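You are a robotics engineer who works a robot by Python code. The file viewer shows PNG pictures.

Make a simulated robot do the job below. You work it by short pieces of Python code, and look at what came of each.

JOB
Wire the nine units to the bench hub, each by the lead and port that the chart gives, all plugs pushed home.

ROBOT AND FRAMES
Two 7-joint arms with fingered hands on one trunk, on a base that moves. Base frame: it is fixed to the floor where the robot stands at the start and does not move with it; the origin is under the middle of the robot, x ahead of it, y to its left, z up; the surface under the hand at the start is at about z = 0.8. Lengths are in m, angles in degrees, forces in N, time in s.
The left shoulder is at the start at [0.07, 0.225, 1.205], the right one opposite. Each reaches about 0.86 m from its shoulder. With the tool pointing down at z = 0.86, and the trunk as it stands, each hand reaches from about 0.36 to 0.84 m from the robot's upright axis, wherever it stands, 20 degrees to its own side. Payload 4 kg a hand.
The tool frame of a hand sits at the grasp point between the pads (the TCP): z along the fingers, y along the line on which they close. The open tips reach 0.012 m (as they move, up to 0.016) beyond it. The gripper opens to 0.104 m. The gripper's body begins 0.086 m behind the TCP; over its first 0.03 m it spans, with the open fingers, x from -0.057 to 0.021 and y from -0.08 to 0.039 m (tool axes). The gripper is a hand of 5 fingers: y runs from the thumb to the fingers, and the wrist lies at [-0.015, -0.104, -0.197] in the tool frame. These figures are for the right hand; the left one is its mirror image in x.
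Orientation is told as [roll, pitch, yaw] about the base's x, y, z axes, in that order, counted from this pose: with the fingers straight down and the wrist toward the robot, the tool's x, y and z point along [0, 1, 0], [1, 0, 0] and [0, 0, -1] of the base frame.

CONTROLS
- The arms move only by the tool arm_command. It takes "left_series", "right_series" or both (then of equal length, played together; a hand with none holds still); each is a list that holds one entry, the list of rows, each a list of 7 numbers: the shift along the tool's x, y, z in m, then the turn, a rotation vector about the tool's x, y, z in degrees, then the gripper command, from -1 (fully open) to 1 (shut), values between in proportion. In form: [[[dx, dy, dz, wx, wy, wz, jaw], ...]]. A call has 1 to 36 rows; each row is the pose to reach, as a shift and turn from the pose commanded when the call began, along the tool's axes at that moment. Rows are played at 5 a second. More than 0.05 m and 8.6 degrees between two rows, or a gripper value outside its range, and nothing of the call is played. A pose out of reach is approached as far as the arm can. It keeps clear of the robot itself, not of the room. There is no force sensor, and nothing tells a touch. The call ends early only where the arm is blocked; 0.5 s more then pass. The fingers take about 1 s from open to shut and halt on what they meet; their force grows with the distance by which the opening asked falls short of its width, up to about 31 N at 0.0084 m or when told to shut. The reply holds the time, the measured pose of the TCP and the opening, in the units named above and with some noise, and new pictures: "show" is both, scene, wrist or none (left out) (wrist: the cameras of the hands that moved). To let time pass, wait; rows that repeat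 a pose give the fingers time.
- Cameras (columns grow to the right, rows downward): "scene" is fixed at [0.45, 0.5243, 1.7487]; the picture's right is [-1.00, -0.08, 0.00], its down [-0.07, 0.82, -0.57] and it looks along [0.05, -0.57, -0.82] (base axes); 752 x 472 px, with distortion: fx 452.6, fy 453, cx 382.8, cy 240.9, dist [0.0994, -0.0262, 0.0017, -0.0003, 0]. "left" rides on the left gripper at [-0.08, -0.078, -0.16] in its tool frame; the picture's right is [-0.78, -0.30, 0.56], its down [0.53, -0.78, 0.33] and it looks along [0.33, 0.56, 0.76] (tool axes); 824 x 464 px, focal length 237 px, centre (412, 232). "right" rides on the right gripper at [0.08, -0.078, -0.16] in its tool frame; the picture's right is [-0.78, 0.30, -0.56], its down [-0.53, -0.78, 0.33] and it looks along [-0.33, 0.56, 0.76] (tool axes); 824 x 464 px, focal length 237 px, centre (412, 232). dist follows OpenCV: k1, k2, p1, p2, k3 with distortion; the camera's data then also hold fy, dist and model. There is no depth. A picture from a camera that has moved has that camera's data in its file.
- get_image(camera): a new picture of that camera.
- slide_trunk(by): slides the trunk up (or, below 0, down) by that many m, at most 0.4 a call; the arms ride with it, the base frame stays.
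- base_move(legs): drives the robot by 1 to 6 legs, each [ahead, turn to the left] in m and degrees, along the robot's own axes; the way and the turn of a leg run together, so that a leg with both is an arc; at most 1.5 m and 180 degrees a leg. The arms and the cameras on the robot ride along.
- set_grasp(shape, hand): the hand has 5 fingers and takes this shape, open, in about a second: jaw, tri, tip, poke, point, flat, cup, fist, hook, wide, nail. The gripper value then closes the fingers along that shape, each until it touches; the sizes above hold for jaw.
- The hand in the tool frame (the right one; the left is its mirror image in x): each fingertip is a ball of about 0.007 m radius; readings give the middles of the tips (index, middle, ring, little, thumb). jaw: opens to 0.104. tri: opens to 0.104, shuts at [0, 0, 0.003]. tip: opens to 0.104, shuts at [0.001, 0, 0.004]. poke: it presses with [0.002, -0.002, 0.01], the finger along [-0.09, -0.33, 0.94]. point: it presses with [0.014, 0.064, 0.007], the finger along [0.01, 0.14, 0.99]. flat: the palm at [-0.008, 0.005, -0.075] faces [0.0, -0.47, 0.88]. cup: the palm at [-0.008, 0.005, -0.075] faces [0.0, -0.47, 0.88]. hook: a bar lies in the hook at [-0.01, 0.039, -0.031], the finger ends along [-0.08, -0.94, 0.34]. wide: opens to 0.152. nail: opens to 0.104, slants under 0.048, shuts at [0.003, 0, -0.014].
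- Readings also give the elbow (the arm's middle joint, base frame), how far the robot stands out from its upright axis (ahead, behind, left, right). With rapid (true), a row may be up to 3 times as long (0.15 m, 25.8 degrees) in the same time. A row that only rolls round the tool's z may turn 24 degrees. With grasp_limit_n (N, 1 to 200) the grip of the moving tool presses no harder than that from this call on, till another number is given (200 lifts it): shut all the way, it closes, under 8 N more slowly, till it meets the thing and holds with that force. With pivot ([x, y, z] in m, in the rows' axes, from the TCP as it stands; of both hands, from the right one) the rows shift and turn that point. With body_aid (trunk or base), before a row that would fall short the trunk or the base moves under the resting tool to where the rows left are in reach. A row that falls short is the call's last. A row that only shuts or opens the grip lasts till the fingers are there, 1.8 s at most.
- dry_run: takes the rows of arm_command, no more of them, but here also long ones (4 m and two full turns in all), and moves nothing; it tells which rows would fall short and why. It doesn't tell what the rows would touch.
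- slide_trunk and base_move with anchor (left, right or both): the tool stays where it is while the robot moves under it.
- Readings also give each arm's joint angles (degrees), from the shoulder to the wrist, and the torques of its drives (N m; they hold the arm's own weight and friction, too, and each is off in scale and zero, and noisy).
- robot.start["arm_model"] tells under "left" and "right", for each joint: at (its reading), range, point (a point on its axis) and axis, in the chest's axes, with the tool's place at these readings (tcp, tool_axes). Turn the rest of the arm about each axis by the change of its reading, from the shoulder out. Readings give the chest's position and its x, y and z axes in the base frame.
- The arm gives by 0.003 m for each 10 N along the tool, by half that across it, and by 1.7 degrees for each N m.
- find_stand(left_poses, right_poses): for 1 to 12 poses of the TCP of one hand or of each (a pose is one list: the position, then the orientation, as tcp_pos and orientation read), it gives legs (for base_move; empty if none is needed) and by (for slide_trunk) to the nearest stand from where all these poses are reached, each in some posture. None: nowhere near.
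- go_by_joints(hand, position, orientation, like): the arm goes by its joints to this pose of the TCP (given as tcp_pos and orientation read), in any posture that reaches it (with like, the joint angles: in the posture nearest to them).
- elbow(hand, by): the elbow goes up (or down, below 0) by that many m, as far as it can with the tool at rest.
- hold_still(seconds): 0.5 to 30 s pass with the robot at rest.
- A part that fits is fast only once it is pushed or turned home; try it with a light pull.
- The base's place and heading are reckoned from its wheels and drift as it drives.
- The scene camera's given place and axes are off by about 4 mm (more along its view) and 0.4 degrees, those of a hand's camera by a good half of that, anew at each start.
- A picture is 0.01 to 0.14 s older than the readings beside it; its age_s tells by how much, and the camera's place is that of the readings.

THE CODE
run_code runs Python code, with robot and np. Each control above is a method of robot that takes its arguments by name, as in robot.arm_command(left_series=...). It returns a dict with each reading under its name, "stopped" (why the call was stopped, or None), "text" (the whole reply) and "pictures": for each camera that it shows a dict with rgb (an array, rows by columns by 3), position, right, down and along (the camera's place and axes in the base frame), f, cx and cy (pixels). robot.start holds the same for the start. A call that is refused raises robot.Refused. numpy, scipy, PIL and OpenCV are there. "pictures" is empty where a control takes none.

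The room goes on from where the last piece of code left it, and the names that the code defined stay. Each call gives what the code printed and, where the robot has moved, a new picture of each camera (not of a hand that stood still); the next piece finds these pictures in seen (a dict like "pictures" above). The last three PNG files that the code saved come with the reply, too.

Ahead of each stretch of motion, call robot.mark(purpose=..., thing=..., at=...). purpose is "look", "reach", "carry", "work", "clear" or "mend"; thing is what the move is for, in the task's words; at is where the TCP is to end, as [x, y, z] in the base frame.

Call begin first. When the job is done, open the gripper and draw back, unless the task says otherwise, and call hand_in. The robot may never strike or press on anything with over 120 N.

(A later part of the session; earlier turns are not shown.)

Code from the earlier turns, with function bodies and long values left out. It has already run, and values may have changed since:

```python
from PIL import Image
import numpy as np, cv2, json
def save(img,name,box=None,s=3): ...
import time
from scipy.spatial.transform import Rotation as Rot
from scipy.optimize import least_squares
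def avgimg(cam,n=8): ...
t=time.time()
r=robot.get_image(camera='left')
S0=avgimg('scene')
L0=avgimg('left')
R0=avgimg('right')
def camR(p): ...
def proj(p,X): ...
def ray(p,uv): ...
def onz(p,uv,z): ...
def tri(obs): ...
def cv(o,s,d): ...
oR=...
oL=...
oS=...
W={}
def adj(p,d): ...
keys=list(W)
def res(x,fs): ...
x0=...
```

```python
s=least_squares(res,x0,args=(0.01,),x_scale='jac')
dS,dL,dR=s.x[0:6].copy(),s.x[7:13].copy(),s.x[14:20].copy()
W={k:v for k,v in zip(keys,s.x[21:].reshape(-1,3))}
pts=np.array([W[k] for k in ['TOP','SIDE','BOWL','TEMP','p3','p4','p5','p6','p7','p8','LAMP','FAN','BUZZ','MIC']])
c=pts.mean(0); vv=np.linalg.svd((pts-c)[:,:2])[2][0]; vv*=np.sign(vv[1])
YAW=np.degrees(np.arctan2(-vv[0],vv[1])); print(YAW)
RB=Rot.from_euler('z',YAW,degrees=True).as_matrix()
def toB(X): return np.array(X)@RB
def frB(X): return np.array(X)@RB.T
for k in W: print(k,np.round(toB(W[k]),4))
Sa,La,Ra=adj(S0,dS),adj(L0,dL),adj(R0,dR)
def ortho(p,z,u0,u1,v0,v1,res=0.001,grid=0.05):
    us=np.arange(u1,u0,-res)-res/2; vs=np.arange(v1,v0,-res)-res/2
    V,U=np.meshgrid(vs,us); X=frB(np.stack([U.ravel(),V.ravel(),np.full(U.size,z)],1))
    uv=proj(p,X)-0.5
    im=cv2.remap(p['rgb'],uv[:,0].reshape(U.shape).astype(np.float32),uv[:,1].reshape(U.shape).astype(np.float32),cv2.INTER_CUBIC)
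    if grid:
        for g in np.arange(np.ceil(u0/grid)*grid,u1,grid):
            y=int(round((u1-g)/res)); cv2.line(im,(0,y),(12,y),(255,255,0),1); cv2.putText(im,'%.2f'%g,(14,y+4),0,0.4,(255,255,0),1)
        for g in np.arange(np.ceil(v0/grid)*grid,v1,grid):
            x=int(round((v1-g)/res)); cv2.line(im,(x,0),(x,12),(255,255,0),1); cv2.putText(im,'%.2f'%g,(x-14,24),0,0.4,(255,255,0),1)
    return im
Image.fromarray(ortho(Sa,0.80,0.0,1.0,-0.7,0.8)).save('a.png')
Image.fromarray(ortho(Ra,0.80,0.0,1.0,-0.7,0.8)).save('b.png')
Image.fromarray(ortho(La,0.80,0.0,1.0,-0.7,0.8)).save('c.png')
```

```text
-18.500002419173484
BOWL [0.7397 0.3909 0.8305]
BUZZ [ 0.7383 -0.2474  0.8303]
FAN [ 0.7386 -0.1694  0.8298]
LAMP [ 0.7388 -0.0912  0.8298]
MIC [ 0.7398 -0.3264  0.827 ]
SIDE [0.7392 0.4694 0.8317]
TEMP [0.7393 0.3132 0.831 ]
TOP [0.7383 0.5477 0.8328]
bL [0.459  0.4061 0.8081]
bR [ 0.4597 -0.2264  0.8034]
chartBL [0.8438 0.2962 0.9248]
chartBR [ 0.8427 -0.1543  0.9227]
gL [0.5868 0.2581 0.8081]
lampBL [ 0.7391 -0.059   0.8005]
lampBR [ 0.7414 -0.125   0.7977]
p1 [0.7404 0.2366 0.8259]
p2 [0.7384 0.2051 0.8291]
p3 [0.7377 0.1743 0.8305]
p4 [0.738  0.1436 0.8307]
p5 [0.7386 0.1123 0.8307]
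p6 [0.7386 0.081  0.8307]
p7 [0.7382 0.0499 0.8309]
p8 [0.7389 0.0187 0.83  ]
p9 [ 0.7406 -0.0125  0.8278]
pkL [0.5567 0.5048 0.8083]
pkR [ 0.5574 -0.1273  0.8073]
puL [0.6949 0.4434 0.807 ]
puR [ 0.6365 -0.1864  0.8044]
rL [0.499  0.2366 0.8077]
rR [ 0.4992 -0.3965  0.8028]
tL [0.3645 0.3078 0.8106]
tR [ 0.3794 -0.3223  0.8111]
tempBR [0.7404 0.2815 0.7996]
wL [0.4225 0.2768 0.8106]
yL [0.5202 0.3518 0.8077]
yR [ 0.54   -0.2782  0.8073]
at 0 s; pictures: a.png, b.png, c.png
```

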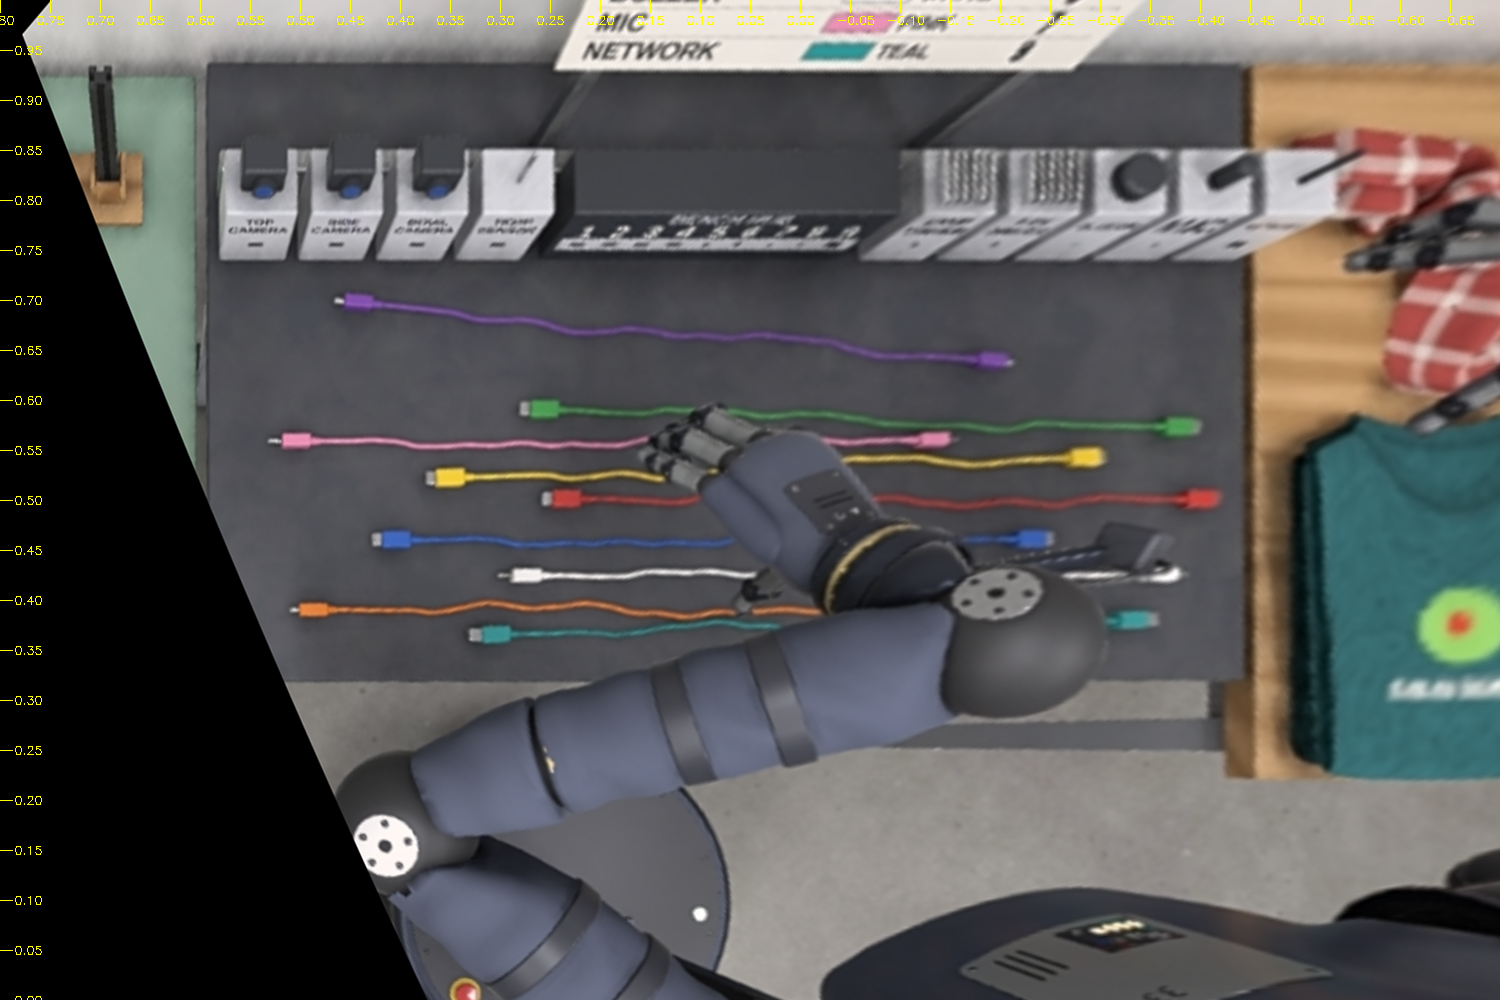

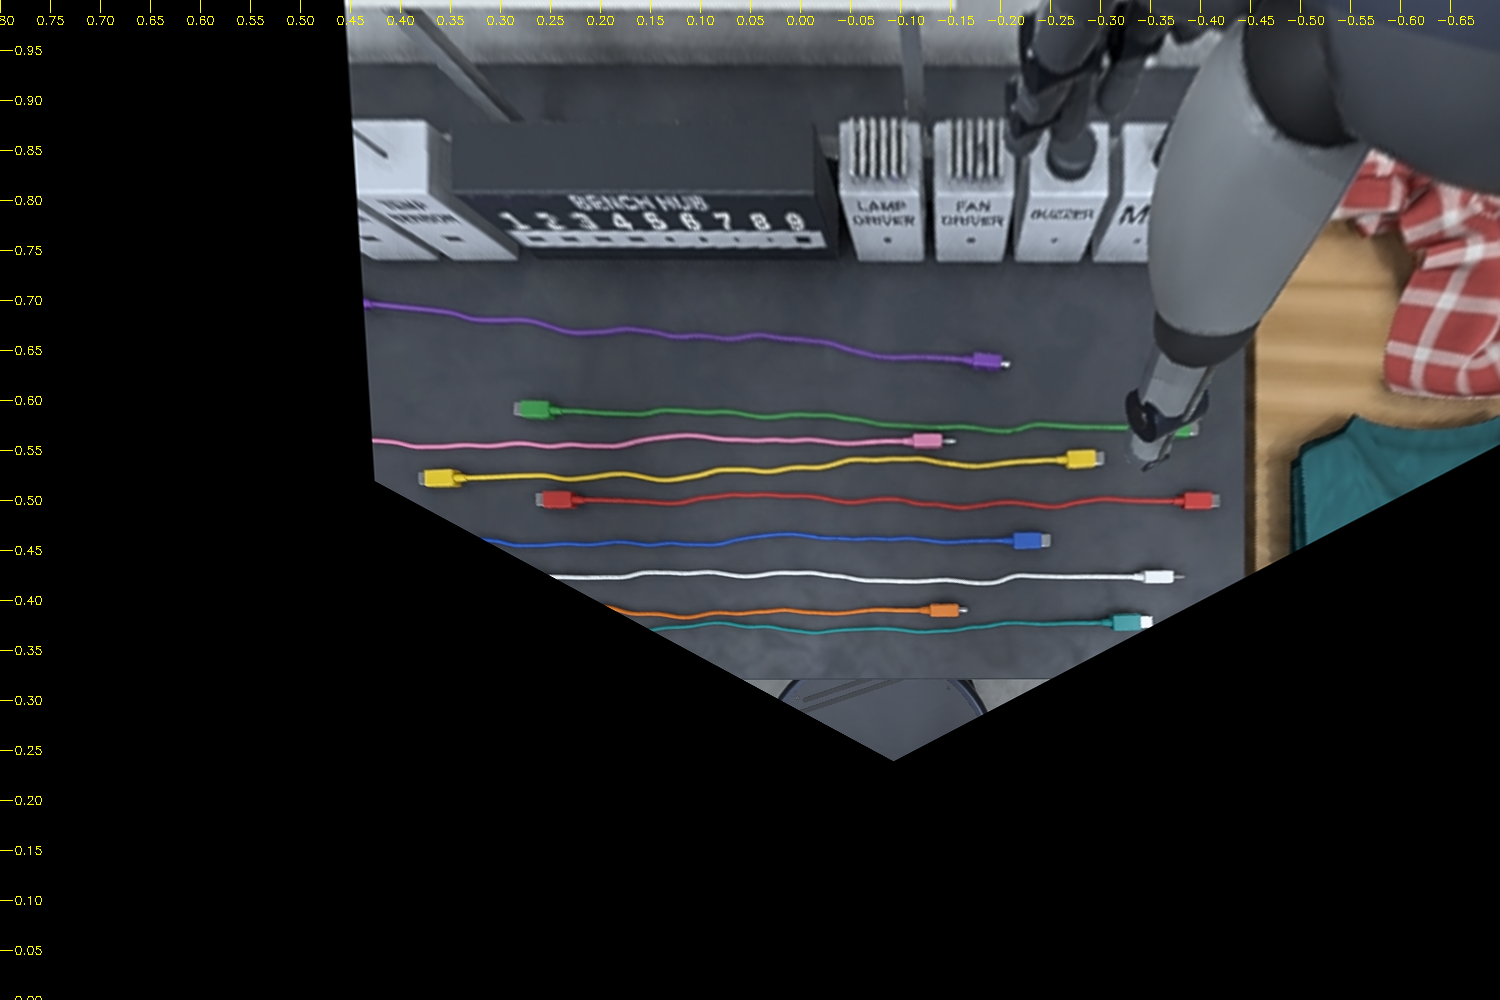

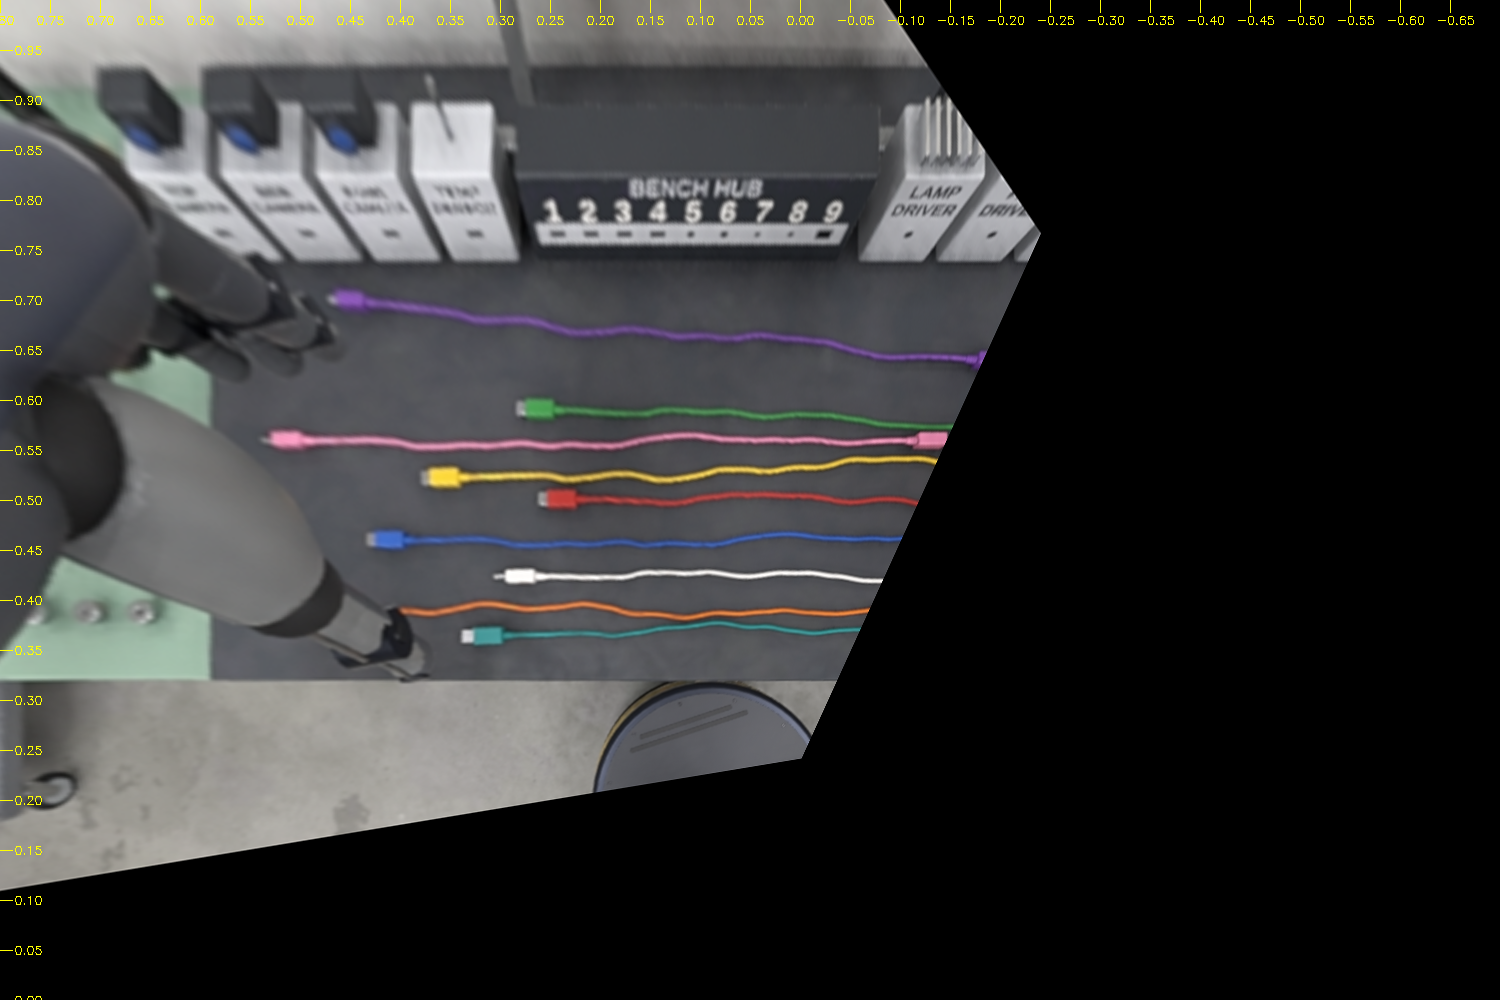

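```python
AM=robot.start['arm_model']
def rv(axis,ang):
    x,y,z=axis; c=np.cos(ang); s_=np.sin(ang); C=1-c
    return np.array([[c+x*x*C,x*y*C-z*s_,x*z*C+y*s_],[y*x*C+z*s_,c+y*y*C,y*z*C-x*s_],[z*x*C-y*s_,z*y*C+x*s_,c+z*z*C]])
MD={}
for h in('left','right'):
    m=AM[h]; ax=np.array(m['axis']); ax/=np.linalg.norm(ax,axis=1)[:,None]
    T=np.array(m['tool_axes']).T; u_,_,vt=np.linalg.svd(T)
    MD[h]=dict(at=np.array(m['at']),rng=np.array(m['range']),pt=np.array(m['point']),ax=ax,tcp=np.array(m['tcp']),T=u_@vt)
def fk(h,q):
    m=MD[h]; R=np.eye(3); t=np.zeros(3); P=[];A=[]
    for i in range(7):
        P.append(R@m['pt'][i]+t); A.append(R@m['ax'][i])
        Ri=rv(m['ax'][i],np.radians(q[i]-m['at'][i])); ti=m['pt'][i]-Ri@m['pt'][i]
        t=R@ti+t; R=R@Ri
    return R@m['tcp']+t,R@m['T'],np.array(P),np.array(A)
def ik(h,p,R,q0,n=60,push=0.0):
    m=MD[h]; q=np.array(q0,float); lo,hi=m['rng'].T
    for it in range(n):
        pp,RR,P,A=fk(h,q)
        e=np.r_[p-pp,0.25*Rot.from_matrix(R@RR.T).as_rotvec()]
        if np.linalg.norm(e)<3e-4 and (push==0 or it>n//2): break
        J=np.vstack([np.cross(A,pp-P).T,0.25*A.T])
        ne=np.linalg.norm(e); e2=e*min(1,0.1/max(ne,1e-9))
        Ji=J.T@np.linalg.inv(J@J.T+2e-4*np.eye(6)); dq=Ji@e2
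        if push and it<n-8:
            g=np.exp(-(q-lo)/12)-np.exp(-(hi-q)/12); dq+=(np.eye(7)-Ji@J)@(push*g)
        q=np.clip(q+np.degrees(dq),lo,hi)
    pp,RR,P,A=fk(h,q); e=np.r_[p-pp,0.25*Rot.from_matrix(R@RR.T).as_rotvec()]
    return q,np.linalg.norm(e),P
def toolR(h,psi,a,roll=0):
    # plug direction psi (deg, bench frame, 0 = into the ports), hand leaning back by a
    sg=1 if h=='right' else -1
    x=np.array([sg,0,0.]); z=np.array([0,0,-1.]); y=np.cross(z,x)
    R0_=np.array([x,y,z]).T
    return Rot.from_euler('z',psi,degrees=True).as_matrix()@Rot.from_euler('x',roll,degrees=True).as_matrix()@Rot.from_euler('y',-a,degrees=True).as_matrix()@R0_
def chest(st,p,R):
    Rz=Rot.from_euler('z',st[2],degrees=True).as_matrix()
    return Rz.T@(np.array(p)-[st[0],st[1],st[3]]),Rz.T@R
def seg_chest(P):
    d=1
    for a_,b_ in((P[3],P[5]),(P[2],P[3])):
        for t in np.linspace(0.3 if a_ is P[2] else 0,1,6):
            x=a_+(b_-a_)*t; d=min(d,np.linalg.norm(np.maximum(np.abs(x-[0.03,0,-0.12])-[0.06,0.08,0.15],0))-0.06)
    return d
rng=np.random.default_rng(0)
def best(h,st,p,R,n=8):
    pc,Rc=chest(st,p,R); out=[]
    lo,hi=MD[h]['rng'].T
    for i in range(n):
        q0=np.array([40,50,0,80,0,0,0])+rng.uniform(-1,1,7)*[40,40,60,30,150,100,150]
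        q,e,P=ik(h,pc,Rc,np.clip(q0,lo,hi),push=0.3)
        if e<1e-3: out.append((round(float(np.min(np.r_[q-lo,hi-q]))),np.round(q).astype(int).tolist(),np.round(P[3],2).tolist(),round(seg_chest(P),2)))
    out.sort(key=lambda o:-o[0]); return out[:1]
PORT=dict(TOP=.5477,SIDE=.4694,BOWL=.391,TEMP=.313,p1=.2368,p2=.2056,p3=.1744,p4=.1433,p5=.1121,p6=.081,p7=.0498,p8=.0187,p9=-.0125,LAMP=-.0912,FAN=-.1694,BUZZ=-.2476,MIC=-.326,NET=-.404)
ENDS=dict(purple=((.696,.443),(.636,-.187)),green=((.587,.258),(.57,-.372)),pink=((.557,.505),(.557,-.127)),yellow=((.52,.352),(.54,-.278)),red=((.499,.237),(.499,-.396)),blue=((.459,.406),(.459,-.226)),white=((.423,.277),(.423,-.355)),orange=((.388,.487),(.389,-.143)),teal=((.365,.308),(.378,-.322)))
st=(0.09,0.10,0,1.2); a=35
t=time.time()
for k in('TOP','TEMP','p1','p4','p5','p9','LAMP','NET'):
    print(k,[ (h,best(h,st,(0.715,PORT[k],0.83),toolR(h,0,a))) for h in('left','right')])
for k,(l,r_) in ENDS.items():
    print(k,'L',[(h,best(h,st,(l[0],l[1],0.81),toolR(h,90,a))) for h in('left','right')])
    print(k,'R',[(h,best(h,st,(r_[0],r_[1],0.81),toolR(h,-90,a))) for h in('left','right')])
print(time.time()-t)
```

```text
TOP [('left', [(37, [23, 33, -18, 86, -7, -78, 116], [0.2, 0.4, -0.25], np.float64(0.14))]), ('right', [])]
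TEMP [('left', [(23, [24, 0, -21, 86, -38, -91, 116], [0.22, 0.22, -0.29], np.float64(0.09))]), ('right', [])]
p1 [('left', [(23, [81, 12, -117, 79, -133, 92, 3], [0.39, 0.28, -0.06], np.float64(0.12))]), ('right', [])]
p4 [('left', [(20, [78, -3, -115, 65, -130, 94, 1], [0.39, 0.19, -0.07], np.float64(0.1))]), ('right', [(2, [48, -21, -56, 44, -19, -101, 150], [0.3, -0.09, -0.19], np.float64(0.06))])]
p5 [('left', [(9, [40, -14, -47, 59, -29, -102, 141], [0.28, 0.13, -0.23], np.float64(0.07))]), ('right', [(11, [76, -12, -114, 53, -129, 94, -2], [0.38, -0.14, -0.09], np.float64(0.08))])]
p9 [('left', []), ('right', [(24, [82, 8, -119, 76, -130, 91, 4], [0.39, -0.25, -0.06], np.float64(0.12))])]
LAMP [('left', []), ('right', [(25, [81, 21, -117, 84, -137, 90, 1], [0.38, -0.32, -0.06], np.float64(0.13))])]
NET [('left', []), ('right', [(33, [43, 56, -59, 81, 16, -69, 139], [0.21, -0.49, -0.14], np.float64(0.17))])]
purple L [('left', []), ('right', [])]
purple R [('left', [(7, [68, -16, -107, 55, -152, 39, -60], [0.36, 0.11, -0.12], np.float64(0.08))]), ('right', [(6, [75, 6, -123, 28, -79, 109, 34], [0.39, -0.24, -0.09], np.float64(0.11))])]
green L [('left', [(7, [77, -2, -123, 41, -69, 108, 54], [0.39, 0.2, -0.08], np.float64(0.1))]), ('right', [(32, [41, 9, -74, 91, 9, -56, 94], [0.29, -0.26, -0.24], np.float64(0.11))])]
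green R [('left', []), ('right', [(12, [50, -11, 57, 58, 87, 100, -27], [0.33, -0.18, -0.2], np.float64(0.08))])]
pink L [('left', [(13, [81, 34, -122, 66, -85, 102, 45], [0.35, 0.39, -0.05], np.float64(0.15))]), ('right', [])]
pink R [('left', [(22, [59, -1, -100, 85, 12, -56, 123], [0.35, 0.2, -0.17], np.float64(0.1))]), ('right', [(13, [82, 12, -125, 62, -70, 102, 59], [0.39, -0.28, -0.06], np.float64(0.12))])]
yellow L [('left', [(15, [83, 20, -124, 75, -73, 100, 65], [0.38, 0.32, -0.05], np.float64(0.13))]), ('right', [(16, [27, -7, -69, 86, -6, -62, 89], [0.23, -0.16, -0.29], np.float64(0.07))])]
yellow R [('left', []), ('right', [(14, [82, 33, -124, 72, -83, 101, 51], [0.35, -0.39, -0.05], np.float64(0.15))])]
red L [('left', [(14, [80, 6, -122, 70, 114, -101, -106], [0.39, 0.24, -0.07], np.float64(0.11))]), ('right', [(36, [33, 15, -78, 108, 0, -65, 100], [0.25, -0.29, -0.27], np.float64(0.11))])]
red R [('left', []), ('right', [(15, [81, 50, -121, 78, 85, -100, -138], [0.29, -0.47, -0.05], np.float64(0.17))])]
blue L [('left', [(17, [83, 34, -124, 93, 101, -98, -109], [0.35, 0.39, -0.05], np.float64(0.15))]), ('right', [(9, [29, -14, -81, 82, -10, -67, 101], [0.23, -0.13, -0.27], np.float64(0.06))])]
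blue R [('left', [(6, [37, -17, -88, 77, -5, -67, 110], [0.26, 0.11, -0.25], np.float64(0.06))]), ('right', [(18, [84, 36, -126, 93, -80, 97, 69], [0.34, -0.4, -0.04], np.float64(0.15))])]
white L [('left', [(19, [79, 17, -120, 93, -71, 96, 86], [0.38, 0.31, -0.07], np.float64(0.13))]), ('right', [(29, [16, 6, -74, 111, -14, -71, 91], [0.16, -0.24, -0.32], np.float64(0.05))])]
white R [('left', []), ('right', [(15, [82, 57, -123, 98, -95, 100, 57], [0.26, -0.49, -0.04], np.float64(0.17))])]
orange L [('left', [(16, [79, 52, -122, 108, -92, 99, 71], [0.28, 0.48, -0.05], np.float64(0.17))]), ('right', [])]
orange R [('left', [(20, [23, -3, -86, 102, -16, -76, 103], [0.2, 0.19, -0.3], np.float64(0.05))]), ('right', [(20, [79, 30, -121, 105, -78, 95, 88], [0.36, -0.37, -0.07], np.float64(0.14))])]
teal L [('left', [(22, [78, 25, -121, 107, -76, 93, 94], [0.37, 0.35, -0.08], np.float64(0.14))]), ('right', [(23, [5, 0, -75, 110, -26, -72, 88], [0.1, -0.21, -0.33], np.float64(-0.01))])]
teal R [('left', []), ('right', [(15, [78, 59, -121, 108, -96, 100, 67], [0.25, -0.5, -0.05], np.float64(0.17))])]
13.287106990814209
at 0 s; pictures: none, as the robot has not moved
```

```python
robot.mark(purpose="reach",thing="plug of the purple lead",at=frB([0.636,-0.187,0.81]).round(3).tolist())
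r=robot.set_grasp(shape='tip',hand='right'); print(r['text'])
p=robot.get_image(camera='scene')['pictures']['scene']
save(p['rgb'],'a.png',(370,0,520,110),8)
```

```text
clock: 0.9
left_tcp_pos: [0.4685, 0.1138, 1.097]
left_orientation: [0.1, 0.0, 0.0]
left_opening: 0.1035
left_shape: jaw
left_fingertips: [[-0.0059, 0.0575, 0.003], [0.0112, 0.0598, 0.0049], [0.0282, 0.0599, 0.0001], [0.0432, 0.057, -0.0184], [0.0002, -0.0587, 0.0026]]
left_joint angles: [72.2, 32.8, -51.3, 127.0, 53.3, -115.2, 69.9]
left_joint torques: [14.37, 2.16, 8.16, 2.11, -0.74, 0.4, -0.02]
left_elbow: [0.3476, 0.3861, 1.1319]
right_tcp_pos: [0.4373, -0.3571, 1.1102]
right_orientation: [0.0, -0.1, 0.2]
right_opening: 0.1029
right_shape: tip
right_fingertips: [[0.0012, 0.0578, 0.003], [-0.0093, -0.0023, -0.0435], [-0.0242, -0.0089, -0.0495], [-0.0361, -0.0086, -0.0553], [0.0006, -0.059, 0.0018]]
right_joint angles: [10.5, 109.9, -0.1, 127.8, -92.2, 57.2, -136.9]
right_joint torques: [5.78, 11.73, 9.97, -2.11, -0.59, -0.48, -0.04]
right_elbow: [0.0709, -0.535, 1.3199]
trunk travel left (down, up): [-0.7, 0.24]
robot x, y, heading: [-0.0018, -0.0005, 0.1]
stands out: [0.544, 0.27, 0.467, 0.614]
chest position: [0.0016, -0.0001, 1.2056]
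chest axes: [[1.0, 0.0, -0.0001], [0.0, 1.0, 0.0001], [0.0001, -0.0001, 1.0]]
at 1 s; pictures: scene, a.png
```

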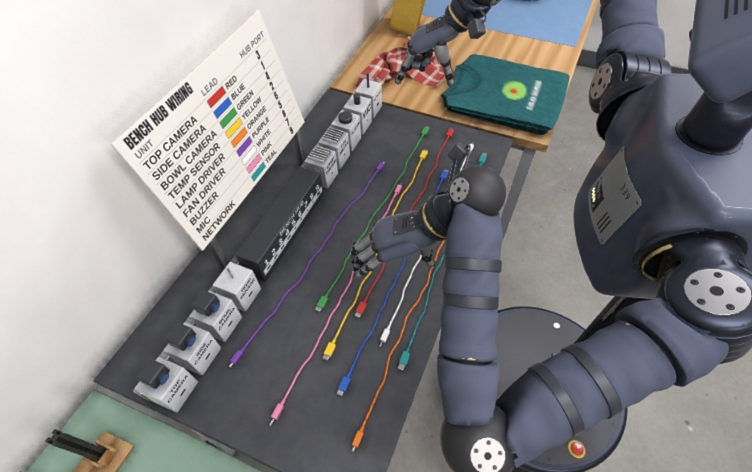

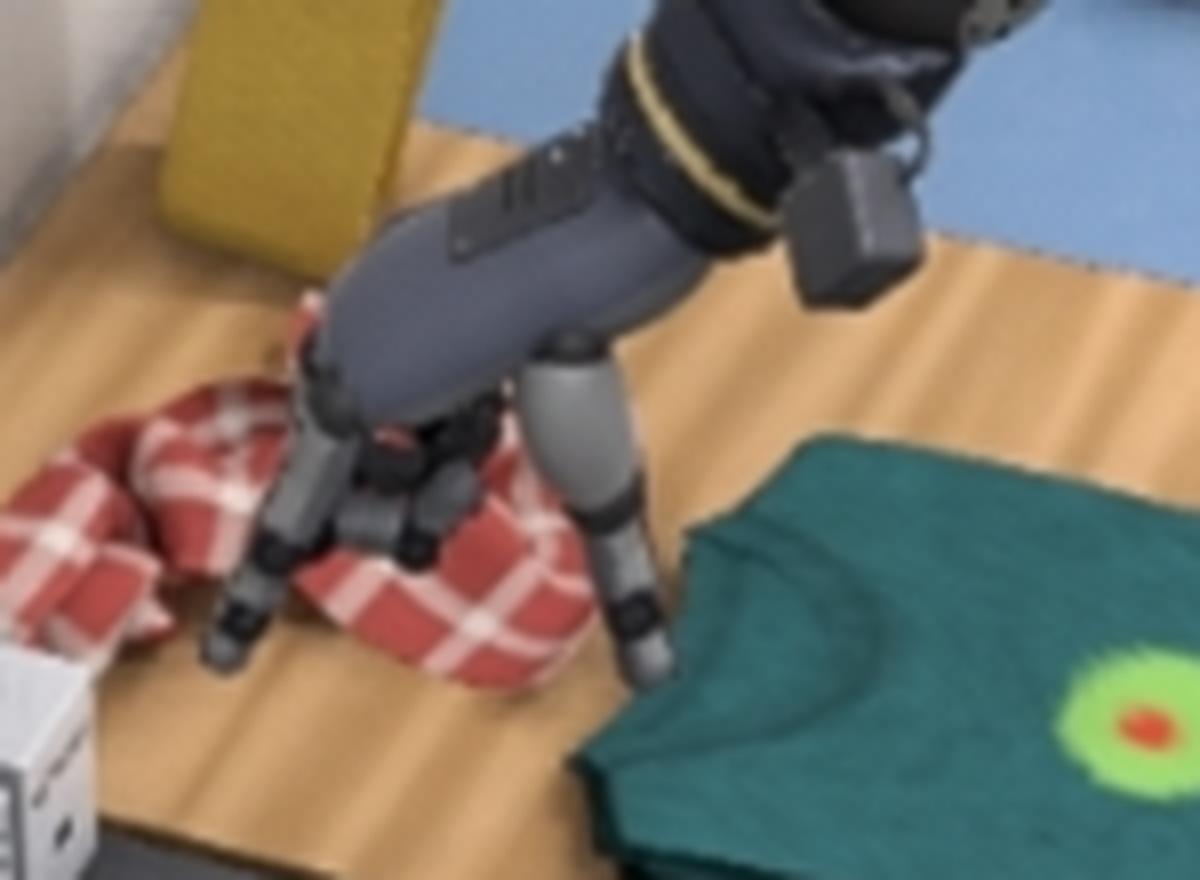

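```python
PR=[((.636,-.187),-90),((.557,-.127),-90),((.423,-.355),-90),((.389,-.143),-90),((.378,-.322),-90),((.67,.23),90),((.557,.2),90),((.43,.25),90),((.40,.30),90),((.38,.1),90),((.725,.112),0),((.725,-.09),0),((.725,-.404),0)]
PL=[((.587,.258),90),((.52,.352),90),((.499,.237),90),((.459,.406),90),((.58,-.17),-90),((.54,-.2),-90),((.5,-.02),-90),((.46,-.08),-90),((.725,.143),0),((.725,.313),0),((.725,.548),0)]
def evalst(st,a,verbose=False):
    out=[]
    for h,PP in(('right',PR),('left',PL)):
        lo,hi=MD[h]['rng'].T; row=[]
        for (u,v),psi in PP:
            sg=psi if h=='left' else -psi
            q0={90:[80,25,-122,70,-78,100,55],0:[80,12,-117,75,-133,92,3],-90:[75,0,-115,75,-152,45,-60]}[sg]
            pc,Rc=chest(st,(u,v,0.81 if psi else 0.83),toolR(h,psi,a))
            q,e,P=ik(h,pc,Rc,q0,n=40,push=0.3)
            row.append(int(np.min(np.r_[q-lo,hi-q])) if e<1e-3 else -int(e*1000)-1)
            if verbose: print(h,u,v,psi,np.round(q),round(e,4),np.round(P[3],2),round(seg_chest(P),2))
        out.append(row)
    return out
for u in(0.09,0.13):
  for v in(0.04,0.09):
    for hd in(0,8):
      for z in(1.15,1.205,1.26):
        print((u,v,hd,z),evalst((u,v,hd,z),32))
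```

```text
(0.09, 0.04, 0, 1.15) [[4, 11, 13, 22, 15, 19, 6, 6, 4, -33, -13, 23, 22], [10, 14, 16, 14, 11, 10, -23, -2, 22, 29, 22]]
(0.09, 0.04, 0, 1.205) [[4, 12, 17, 23, 18, 13, 0, 1, 2, -43, -75, 25, 19], [11, 16, 17, 17, 5, 5, -63, -33, 24, 26, 19]]
(0.09, 0.04, 0, 1.26) [[-19, 13, 21, 23, 21, 8, -28, -12, -4, -57, -150, 29, 17], [12, 18, 18, 20, 0, 0, -97, -56, 25, 23, 18]]
(0.09, 0.04, 8, 1.15) [[9, 14, 12, 23, 13, 15, 4, 7, 8, -26, 12, 21, 20], [6, 13, 14, 14, 13, 8, -5, 0, 19, 30, 25]]
(0.09, 0.04, 8, 1.205) [[10, 16, 17, 24, 19, 8, -11, 2, 4, -32, 9, 23, 17], [6, 14, 14, 16, 7, 5, -44, -30, 17, 27, 23]]
(0.09, 0.04, 8, 1.26) [[11, 17, 22, 26, 23, 2, -39, -8, 0, -58, 3, 27, 15], [-5, 16, 15, 18, 2, 0, -77, -57, 14, 24, 21]]
(0.09, 0.09, 0, 1.15) [[6, 12, 12, 21, 12, 17, 3, 3, 6, -90, 9, 24, 22], [8, 14, 16, 16, 13, 7, -2, 4, 20, 26, 22]]
(0.09, 0.09, 0, 1.205) [[7, 14, 16, 22, 17, 10, -20, -10, 1, -103, 7, 27, 19], [9, 16, 16, 18, 8, 5, -38, -6, 20, 28, 19]]
(0.09, 0.09, 0, 1.26) [[-10, 14, 21, 23, 21, 4, -53, -30, -11, -111, 1, 28, 17], [9, 18, 17, 20, 4, 3, -66, -28, 17, 26, 17]]
(0.09, 0.09, 8, 1.15) [[9, 14, 10, 21, 11, 12, 0, 4, 8, -46, 18, 22, 19], [3, 13, 13, 15, 4, 0, 1, 4, 11, 28, 25]]
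(0.09, 0.09, 8, 1.205) [[11, 16, 17, 23, 17, 5, -37, -8, 2, -64, 19, 25, 17], [3, 14, 13, 17, 3, -12, -27, -7, 9, 29, 22]]
(0.09, 0.09, 8, 1.26) [[13, 18, 23, 25, 23, -4, -69, -26, -6, -84, 16, 27, 15], [-20, 15, 13, 18, 0, -41, -58, -30, 5, 26, 20]]
(0.13, 0.04, 0, 1.15) [[9, 15, 13, 24, 15, 14, 4, 6, 1, -17, 3, 20, 19], [13, 15, 18, 14, 9, 9, -40, 0, 20, 25, 19]]
(0.13, 0.04, 0, 1.205) [[10, 16, 17, 24, 18, 8, -8, 0, 0, -25, 1, 22, 16], [14, 17, 19, 18, 3, 4, -78, -28, 21, 24, 15]]
(0.13, 0.04, 0, 1.26) [[11, 16, 21, 25, 22, 2, -34, -11, -27, -57, -53, 25, 13], [15, 20, 20, 21, -7, -2, -105, -47, 24, 21, 13]]
(0.13, 0.04, 8, 1.15) [[12, 17, 11, 23, 14, 11, 3, 8, 5, -6, 13, 19, 16], [10, 15, 16, 15, 10, 7, -24, 0, 20, 27, 21]]
(0.13, 0.04, 8, 1.205) [[14, 18, 18, 26, 19, 4, -15, 2, 3, -29, 12, 20, 13], [11, 16, 17, 17, 4, 3, -64, -31, 20, 26, 18]]
(0.13, 0.04, 8, 1.26) [[15, 19, 23, 27, 24, -6, -39, -6, 0, -64, 9, 23, 11], [11, 18, 17, 19, -4, -4, -97, -54, 18, 22, 16]]
(0.13, 0.09, 0, 1.15) [[10, 15, 11, 22, 12, 11, 0, 4, 5, -30, 11, 21, 19], [12, 16, 18, 16, 11, 6, -7, 4, 18, 23, 19]]
(0.13, 0.09, 0, 1.205) [[11, 16, 16, 23, 17, 4, -34, -7, 0, -55, 10, 24, 15], [13, 18, 19, 19, 6, 4, -40, -5, 20, 26, 16]]
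(0.13, 0.09, 0, 1.26) [[13, 17, 21, 24, 22, -7, -64, -24, -12, -86, 8, 26, 13], [14, 20, 20, 21, 2, 1, -63, -24, 20, 24, 13]]
(0.13, 0.09, 8, 1.15) [[12, 16, 9, 19, 11, 8, -11, 5, 8, -56, 16, 19, 16], [9, 15, 16, 17, 5, 0, 0, 3, 14, 25, 22]]
(0.13, 0.09, 8, 1.205) [[14, 18, 17, 24, 18, 1, -47, -2, 2, -81, 17, 22, 12], [9, 16, 16, 18, 3, -11, -36, -9, 12, 27, 18]]
(0.13, 0.09, 8, 1.26) [[16, 20, 24, 26, 25, -27, -74, -18, -5, -105, 18, 25, 10], [9, 17, 16, 20, 1, -34, -63, -29, 10, 25, 16]]
at 1 s; pictures: none, as the robot has not moved
```

```python
PR=[((.636,-.187),-90),((.557,-.127),-90),((.58,-.2),-90),((.54,-.25),-90),((.5,-.03),-90),((.46,-.08),-90),((.423,-.355),-90),((.389,-.143),-90),((.378,-.322),-90),((.725,.237),0),((.725,.206),0),((.725,.174),0),((.725,.143),0),((.725,-.09),0),((.725,-.404),0)]
PL=[((.587,.258),90),((.52,.352),90),((.499,.237),90),((.459,.406),90),((.6,.25),90),((.557,.2),90),((.43,.25),90),((.40,.40),90),((.38,.1),90),((.725,-.0125),0),((.725,.019),0),((.725,.05),0),((.725,.112),0),((.725,.313),0),((.725,.548),0)]
for u in(0.10,0.14):
  for v in(0.11,):
    for hd in(-12,0,12):
      for z in(1.12,1.16,1.205):
        o=evalst((u,v,hd,z),32); print((u,v,hd,z),'\n  R',o[0],'\n  L',o[1])
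# trunk outline from the scene picture
p=robot.get_image(camera='scene')['pictures']['scene']; p=adj(p,dS)
im=p['rgb'].copy()
for z in(0.8,0.9,1.0,1.1,1.2):
    for x in(0.1,0.15,0.2):
        uv=proj(p,[[x,0,z]])[0]; cv2.circle(im,tuple(np.round(uv).astype(int)),2,(255,255,0),-1); cv2.putText(im,'%.2f,%.1f'%(x,z),tuple(np.round(uv+[3,0]).astype(int)),0,0.25,(255,255,0))
for z in(0.2,0.3):
    for t in np.arange(0,360,10):
        uv=proj(p,[[0.27*np.cos(np.radians(t)),0.27*np.sin(np.radians(t)),z]])[0]; cv2.circle(im,tuple(np.round(uv).astype(int)),1,(255,0,0) if z==0.2 else (0,255,0),-1)
save(im,'a.png',(400,0,752,472),3)
```

```text
(0.1, 0.11, -12, 1.12) 
  R [-6, 8, 7, 10, 11, 15, 11, 19, 12, -298, -238, -172, -101, 26, 27] 
  L [12, 15, 18, 14, 11, 14, 22, 15, 25, 9, 15, 16, 17, 20, 20]
(0.1, 0.11, -12, 1.16) 
  R [-8, 9, 8, 12, 11, 16, 14, 19, 14, -319, -260, -195, -124, 28, 25] 
  L [14, 17, 20, 16, 13, 15, 23, 18, 26, 8, 14, 16, 18, 21, 17]
(0.1, 0.11, -12, 1.205) 
  R [-39, 9, 9, 13, 11, 16, 16, 20, 16, -347, -292, -230, -162, 27, 23] 
  L [15, 19, 21, 20, 14, 16, 24, 21, 26, 5, 12, 18, 19, 24, 15]
(0.1, 0.11, 0, 1.12) 
  R [7, 12, 10, 11, 16, 18, 8, 19, 8, -139, -49, 3, 9, 23, 23] 
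  L [8, 14, 16, 15, 6, 9, 20, 17, 15, -127, -34, 4, 15, 23, 24]
(0.1, 0.11, 0, 1.16) 
  R [8, 13, 12, 13, 16, 19, 12, 20, 12, -168, -77, 1, 8, 25, 21] 
  L [9, 15, 16, 17, 7, 10, 21, 19, 14, -157, -62, 2, 14, 25, 21]
(0.1, 0.11, 0, 1.205) 
  R [9, 14, 14, 15, 17, 20, 16, 22, 16, -209, -126, -18, 6, 27, 18] 
  L [9, 17, 17, 19, 7, 10, 21, 20, 14, -199, -111, -5, 12, 27, 19]
(0.1, 0.11, 12, 1.12) 
  R [9, 13, 11, 10, 18, 19, 4, 17, 5, 8, 14, 16, 17, 19, 20] 
  L [0, 12, 10, 15, -24, 0, 16, 17, 2, -290, -229, -163, -17, 26, 27]
(0.1, 0.11, 12, 1.16) 
  R [11, 15, 13, 13, 19, 21, 11, 21, 12, 7, 13, 16, 17, 21, 17] 
  L [0, 12, 11, 16, -41, -10, 17, 18, 1, -311, -251, -186, -38, 28, 25]
(0.1, 0.11, 12, 1.205) 
  R [13, 17, 16, 17, 21, 22, 18, 23, 19, 4, 11, 18, 19, 24, 15] 
  L [-22, 13, 11, 17, -73, -69, 17, 19, 1, -340, -283, -222, -75, 27, 23]
(0.14, 0.11, -12, 1.12) 
  R [5, 12, 10, 12, 14, 18, 11, 21, 12, -243, -180, -111, -43, 23, 24] 
  L [15, 16, 21, 14, 14, 17, 25, 11, 28, 10, 14, 15, 17, 17, 17]
(0.14, 0.11, -12, 1.16) 
  R [6, 12, 12, 14, 15, 18, 13, 21, 14, -261, -198, -128, -57, 25, 21] 
  L [17, 18, 22, 17, 16, 18, 26, 15, 28, 9, 14, 15, 17, 18, 14]
(0.14, 0.11, -12, 1.205) 
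  R [7, 13, 12, 15, 15, 18, 16, 21, 16, -288, -226, -156, -83, 27, 19] 
  L [18, 20, 23, 21, 17, 19, 27, 21, 27, 8, 14, 16, 18, 21, 11]
(0.14, 0.11, 0, 1.12) 
  R [10, 14, 12, 12, 18, 20, 7, 19, 7, -76, 0, 5, 10, 20, 20] 
  L [12, 16, 18, 16, 11, 13, 23, 18, 15, -65, 0, 6, 15, 21, 21]
(0.14, 0.11, 0, 1.16) 
  R [11, 16, 14, 14, 19, 21, 11, 22, 11, -97, -14, 5, 10, 22, 17] 
  L [13, 17, 19, 18, 12, 14, 23, 19, 15, -86, -2, 5, 15, 22, 18]
(0.14, 0.11, 0, 1.205) 
  R [12, 17, 16, 16, 20, 22, 16, 23, 16, -134, -43, 3, 9, 24, 14] 
  L [14, 19, 19, 20, 12, 14, 23, 21, 14, -122, -29, 4, 14, 24, 15]
(0.14, 0.11, 12, 1.12) 
  R [11, 15, 12, 10, 20, 21, 5, 10, 7, 9, 14, 15, 16, 17, 16] 
  L [6, 14, 14, 17, 4, 6, 19, 19, 3, -234, -170, -102, 2, 23, 25]
(0.14, 0.11, 12, 1.16) 
  R [13, 17, 14, 13, 22, 22, 12, 15, 13, 9, 14, 15, 16, 18, 14] 
  L [6, 15, 14, 17, 4, 6, 19, 19, 3, -252, -188, -119, 1, 25, 22]
(0.14, 0.11, 12, 1.205) 
  R [15, 19, 17, 17, 23, 24, 19, 21, 20, 7, 13, 16, 17, 21, 10] 
  L [6, 16, 14, 18, 4, 4, 19, 20, 3, -280, -216, -148, 0, 27, 19]
at 1 s; pictures: a.png
```

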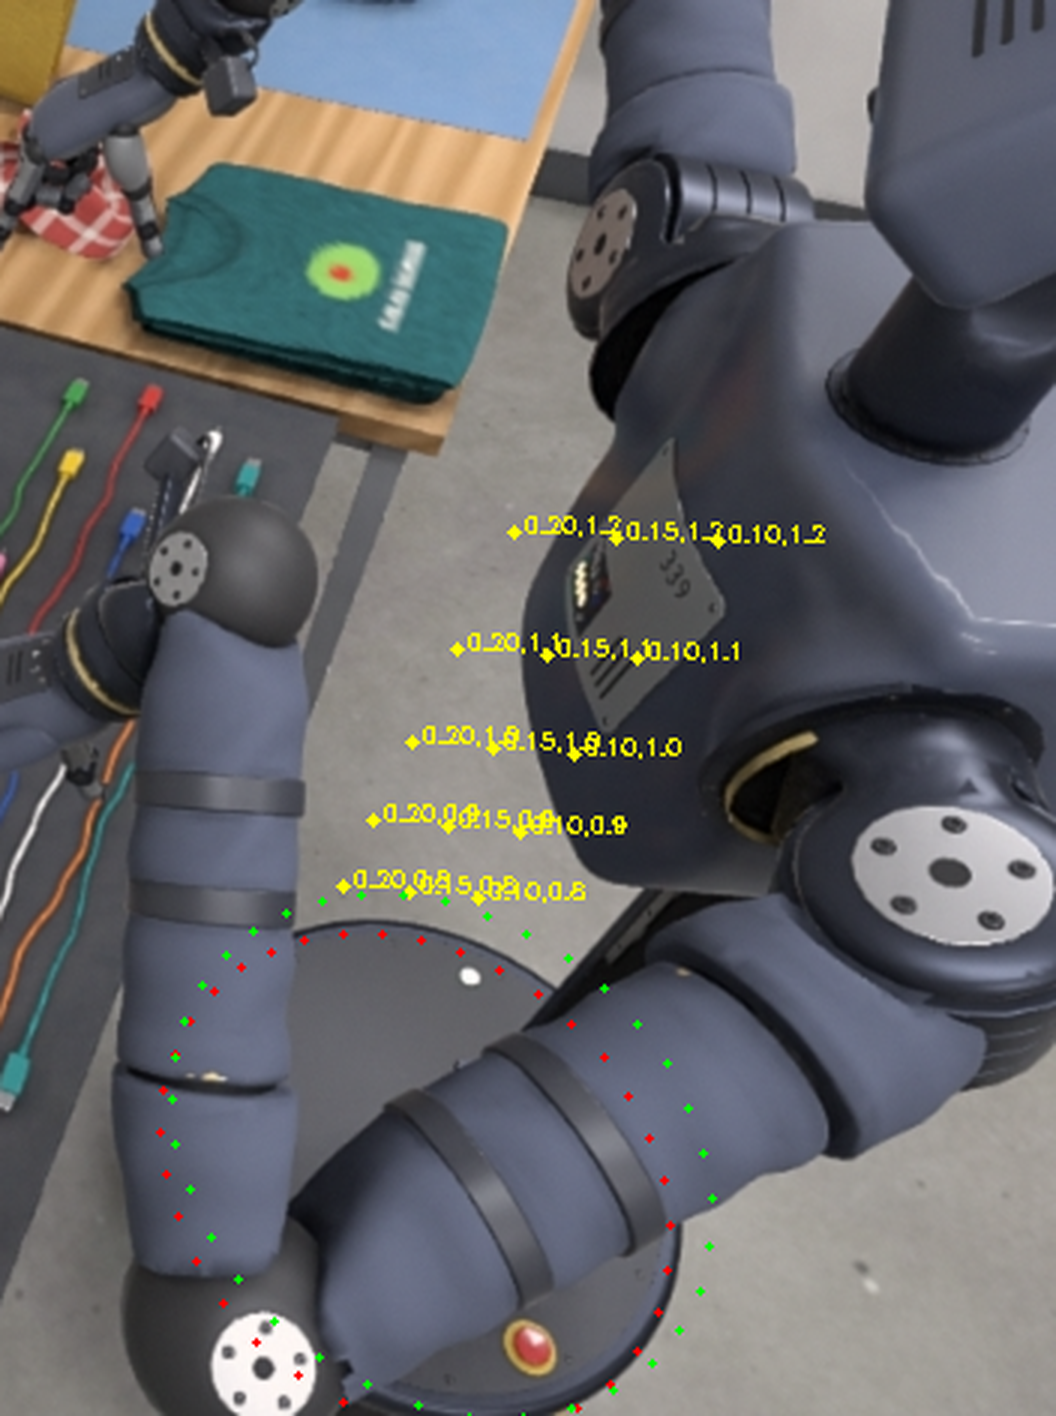

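```python
tgt=np.array([0.115,0.10]); hd=-4
d=np.linalg.norm(tgt); ang=np.degrees(np.arctan2(tgt[1],tgt[0]))
robot.mark(purpose="reach",thing="plug of the purple lead",at=frB([0.636,-0.187,0.81]).round(3).tolist())
r=robot.base_move(legs=[[0,ang+YAW],[d,0],[0,hd-ang]])
print(r['text'])
L1=robot.get_image(camera='left')['pictures']['left']; R1=robot.get_image(camera='right')['pictures']['right']
PW={k:np.array([0.7388,v,0.830]) for k,v in PORT.items()}
def over(p,name,pts,box=None,s=2,col=(255,0,0)):
    box=box or (0,0,p['rgb'].shape[1],p['rgb'].shape[0])
    im=np.array(Image.fromarray(p['rgb']).crop(box).resize((int((box[2]-box[0])*s),int((box[3]-box[1])*s)),Image.LANCZOS))
    for X in pts:
        if (np.array(X)-p['position'])@p['along']<0.02: continue
        uv=(proj(p,X)[0]-box[:2])*s
        if np.abs(uv).max()<1e4: cv2.circle(im,tuple(np.round(uv-0.5).astype(int)),2,col,-1)
    Image.fromarray(im).save(name)
over(adj(L1,dL),'a.png',[frB(x) for x in PW.values()]); over(adj(R1,dR),'b.png',[frB(x) for x in PW.values()])
```

```text
clock: 5.7
left_tcp_pos: [0.6185, -0.0248, 1.0972]
left_orientation: [0.0, 0.0, -23.5]
left_opening: 0.1035
left_shape: jaw
left_fingertips: [[-0.0059, 0.0575, 0.003], [0.0112, 0.0598, 0.0049], [0.0282, 0.0599, 0.0001], [0.0432, 0.057, -0.0184], [0.0002, -0.0587, 0.0026]]
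left_joint angles: [72.1, 32.8, -51.2, 126.9, 53.3, -115.2, 69.8]
left_joint torques: [15.21, 2.48, 8.58, 2.43, -0.75, 0.54, -0.01]
left_elbow: [0.617, 0.2755, 1.13]
right_tcp_pos: [0.4042, -0.4428, 1.1102]
right_orientation: [0.0, 0.1, -23.2]
right_opening: 0.104
right_shape: tip
right_fingertips: [[-0.0005, 0.0572, 0.0019], [-0.0086, -0.0032, -0.0471], [-0.0247, -0.0071, -0.055], [-0.0353, -0.009, -0.0624], [-0.0005, -0.0606, 0.0019]]
right_joint angles: [10.4, 109.9, 0.1, 127.7, -92.1, 57.3, -137.0]
right_joint torques: [5.94, 12.11, 9.57, -2.07, -0.59, -0.47, 0.0]
right_elbow: [-0.0042, -0.4617, 1.3185]
trunk travel left (down, up): [-0.7, 0.24]
robot x, y, heading: [0.1447, 0.0582, -23.3]
stands out: [0.545, 0.27, 0.468, 0.613]
chest position: [0.1442, 0.0574, 1.2045]
chest axes: [[0.9178, -0.3971, -0.0003], [0.3971, 0.9178, -0.0005], [0.0005, 0.0003, 1.0]]
at 6 s; pictures: scene, right, left, a.png, b.png
```

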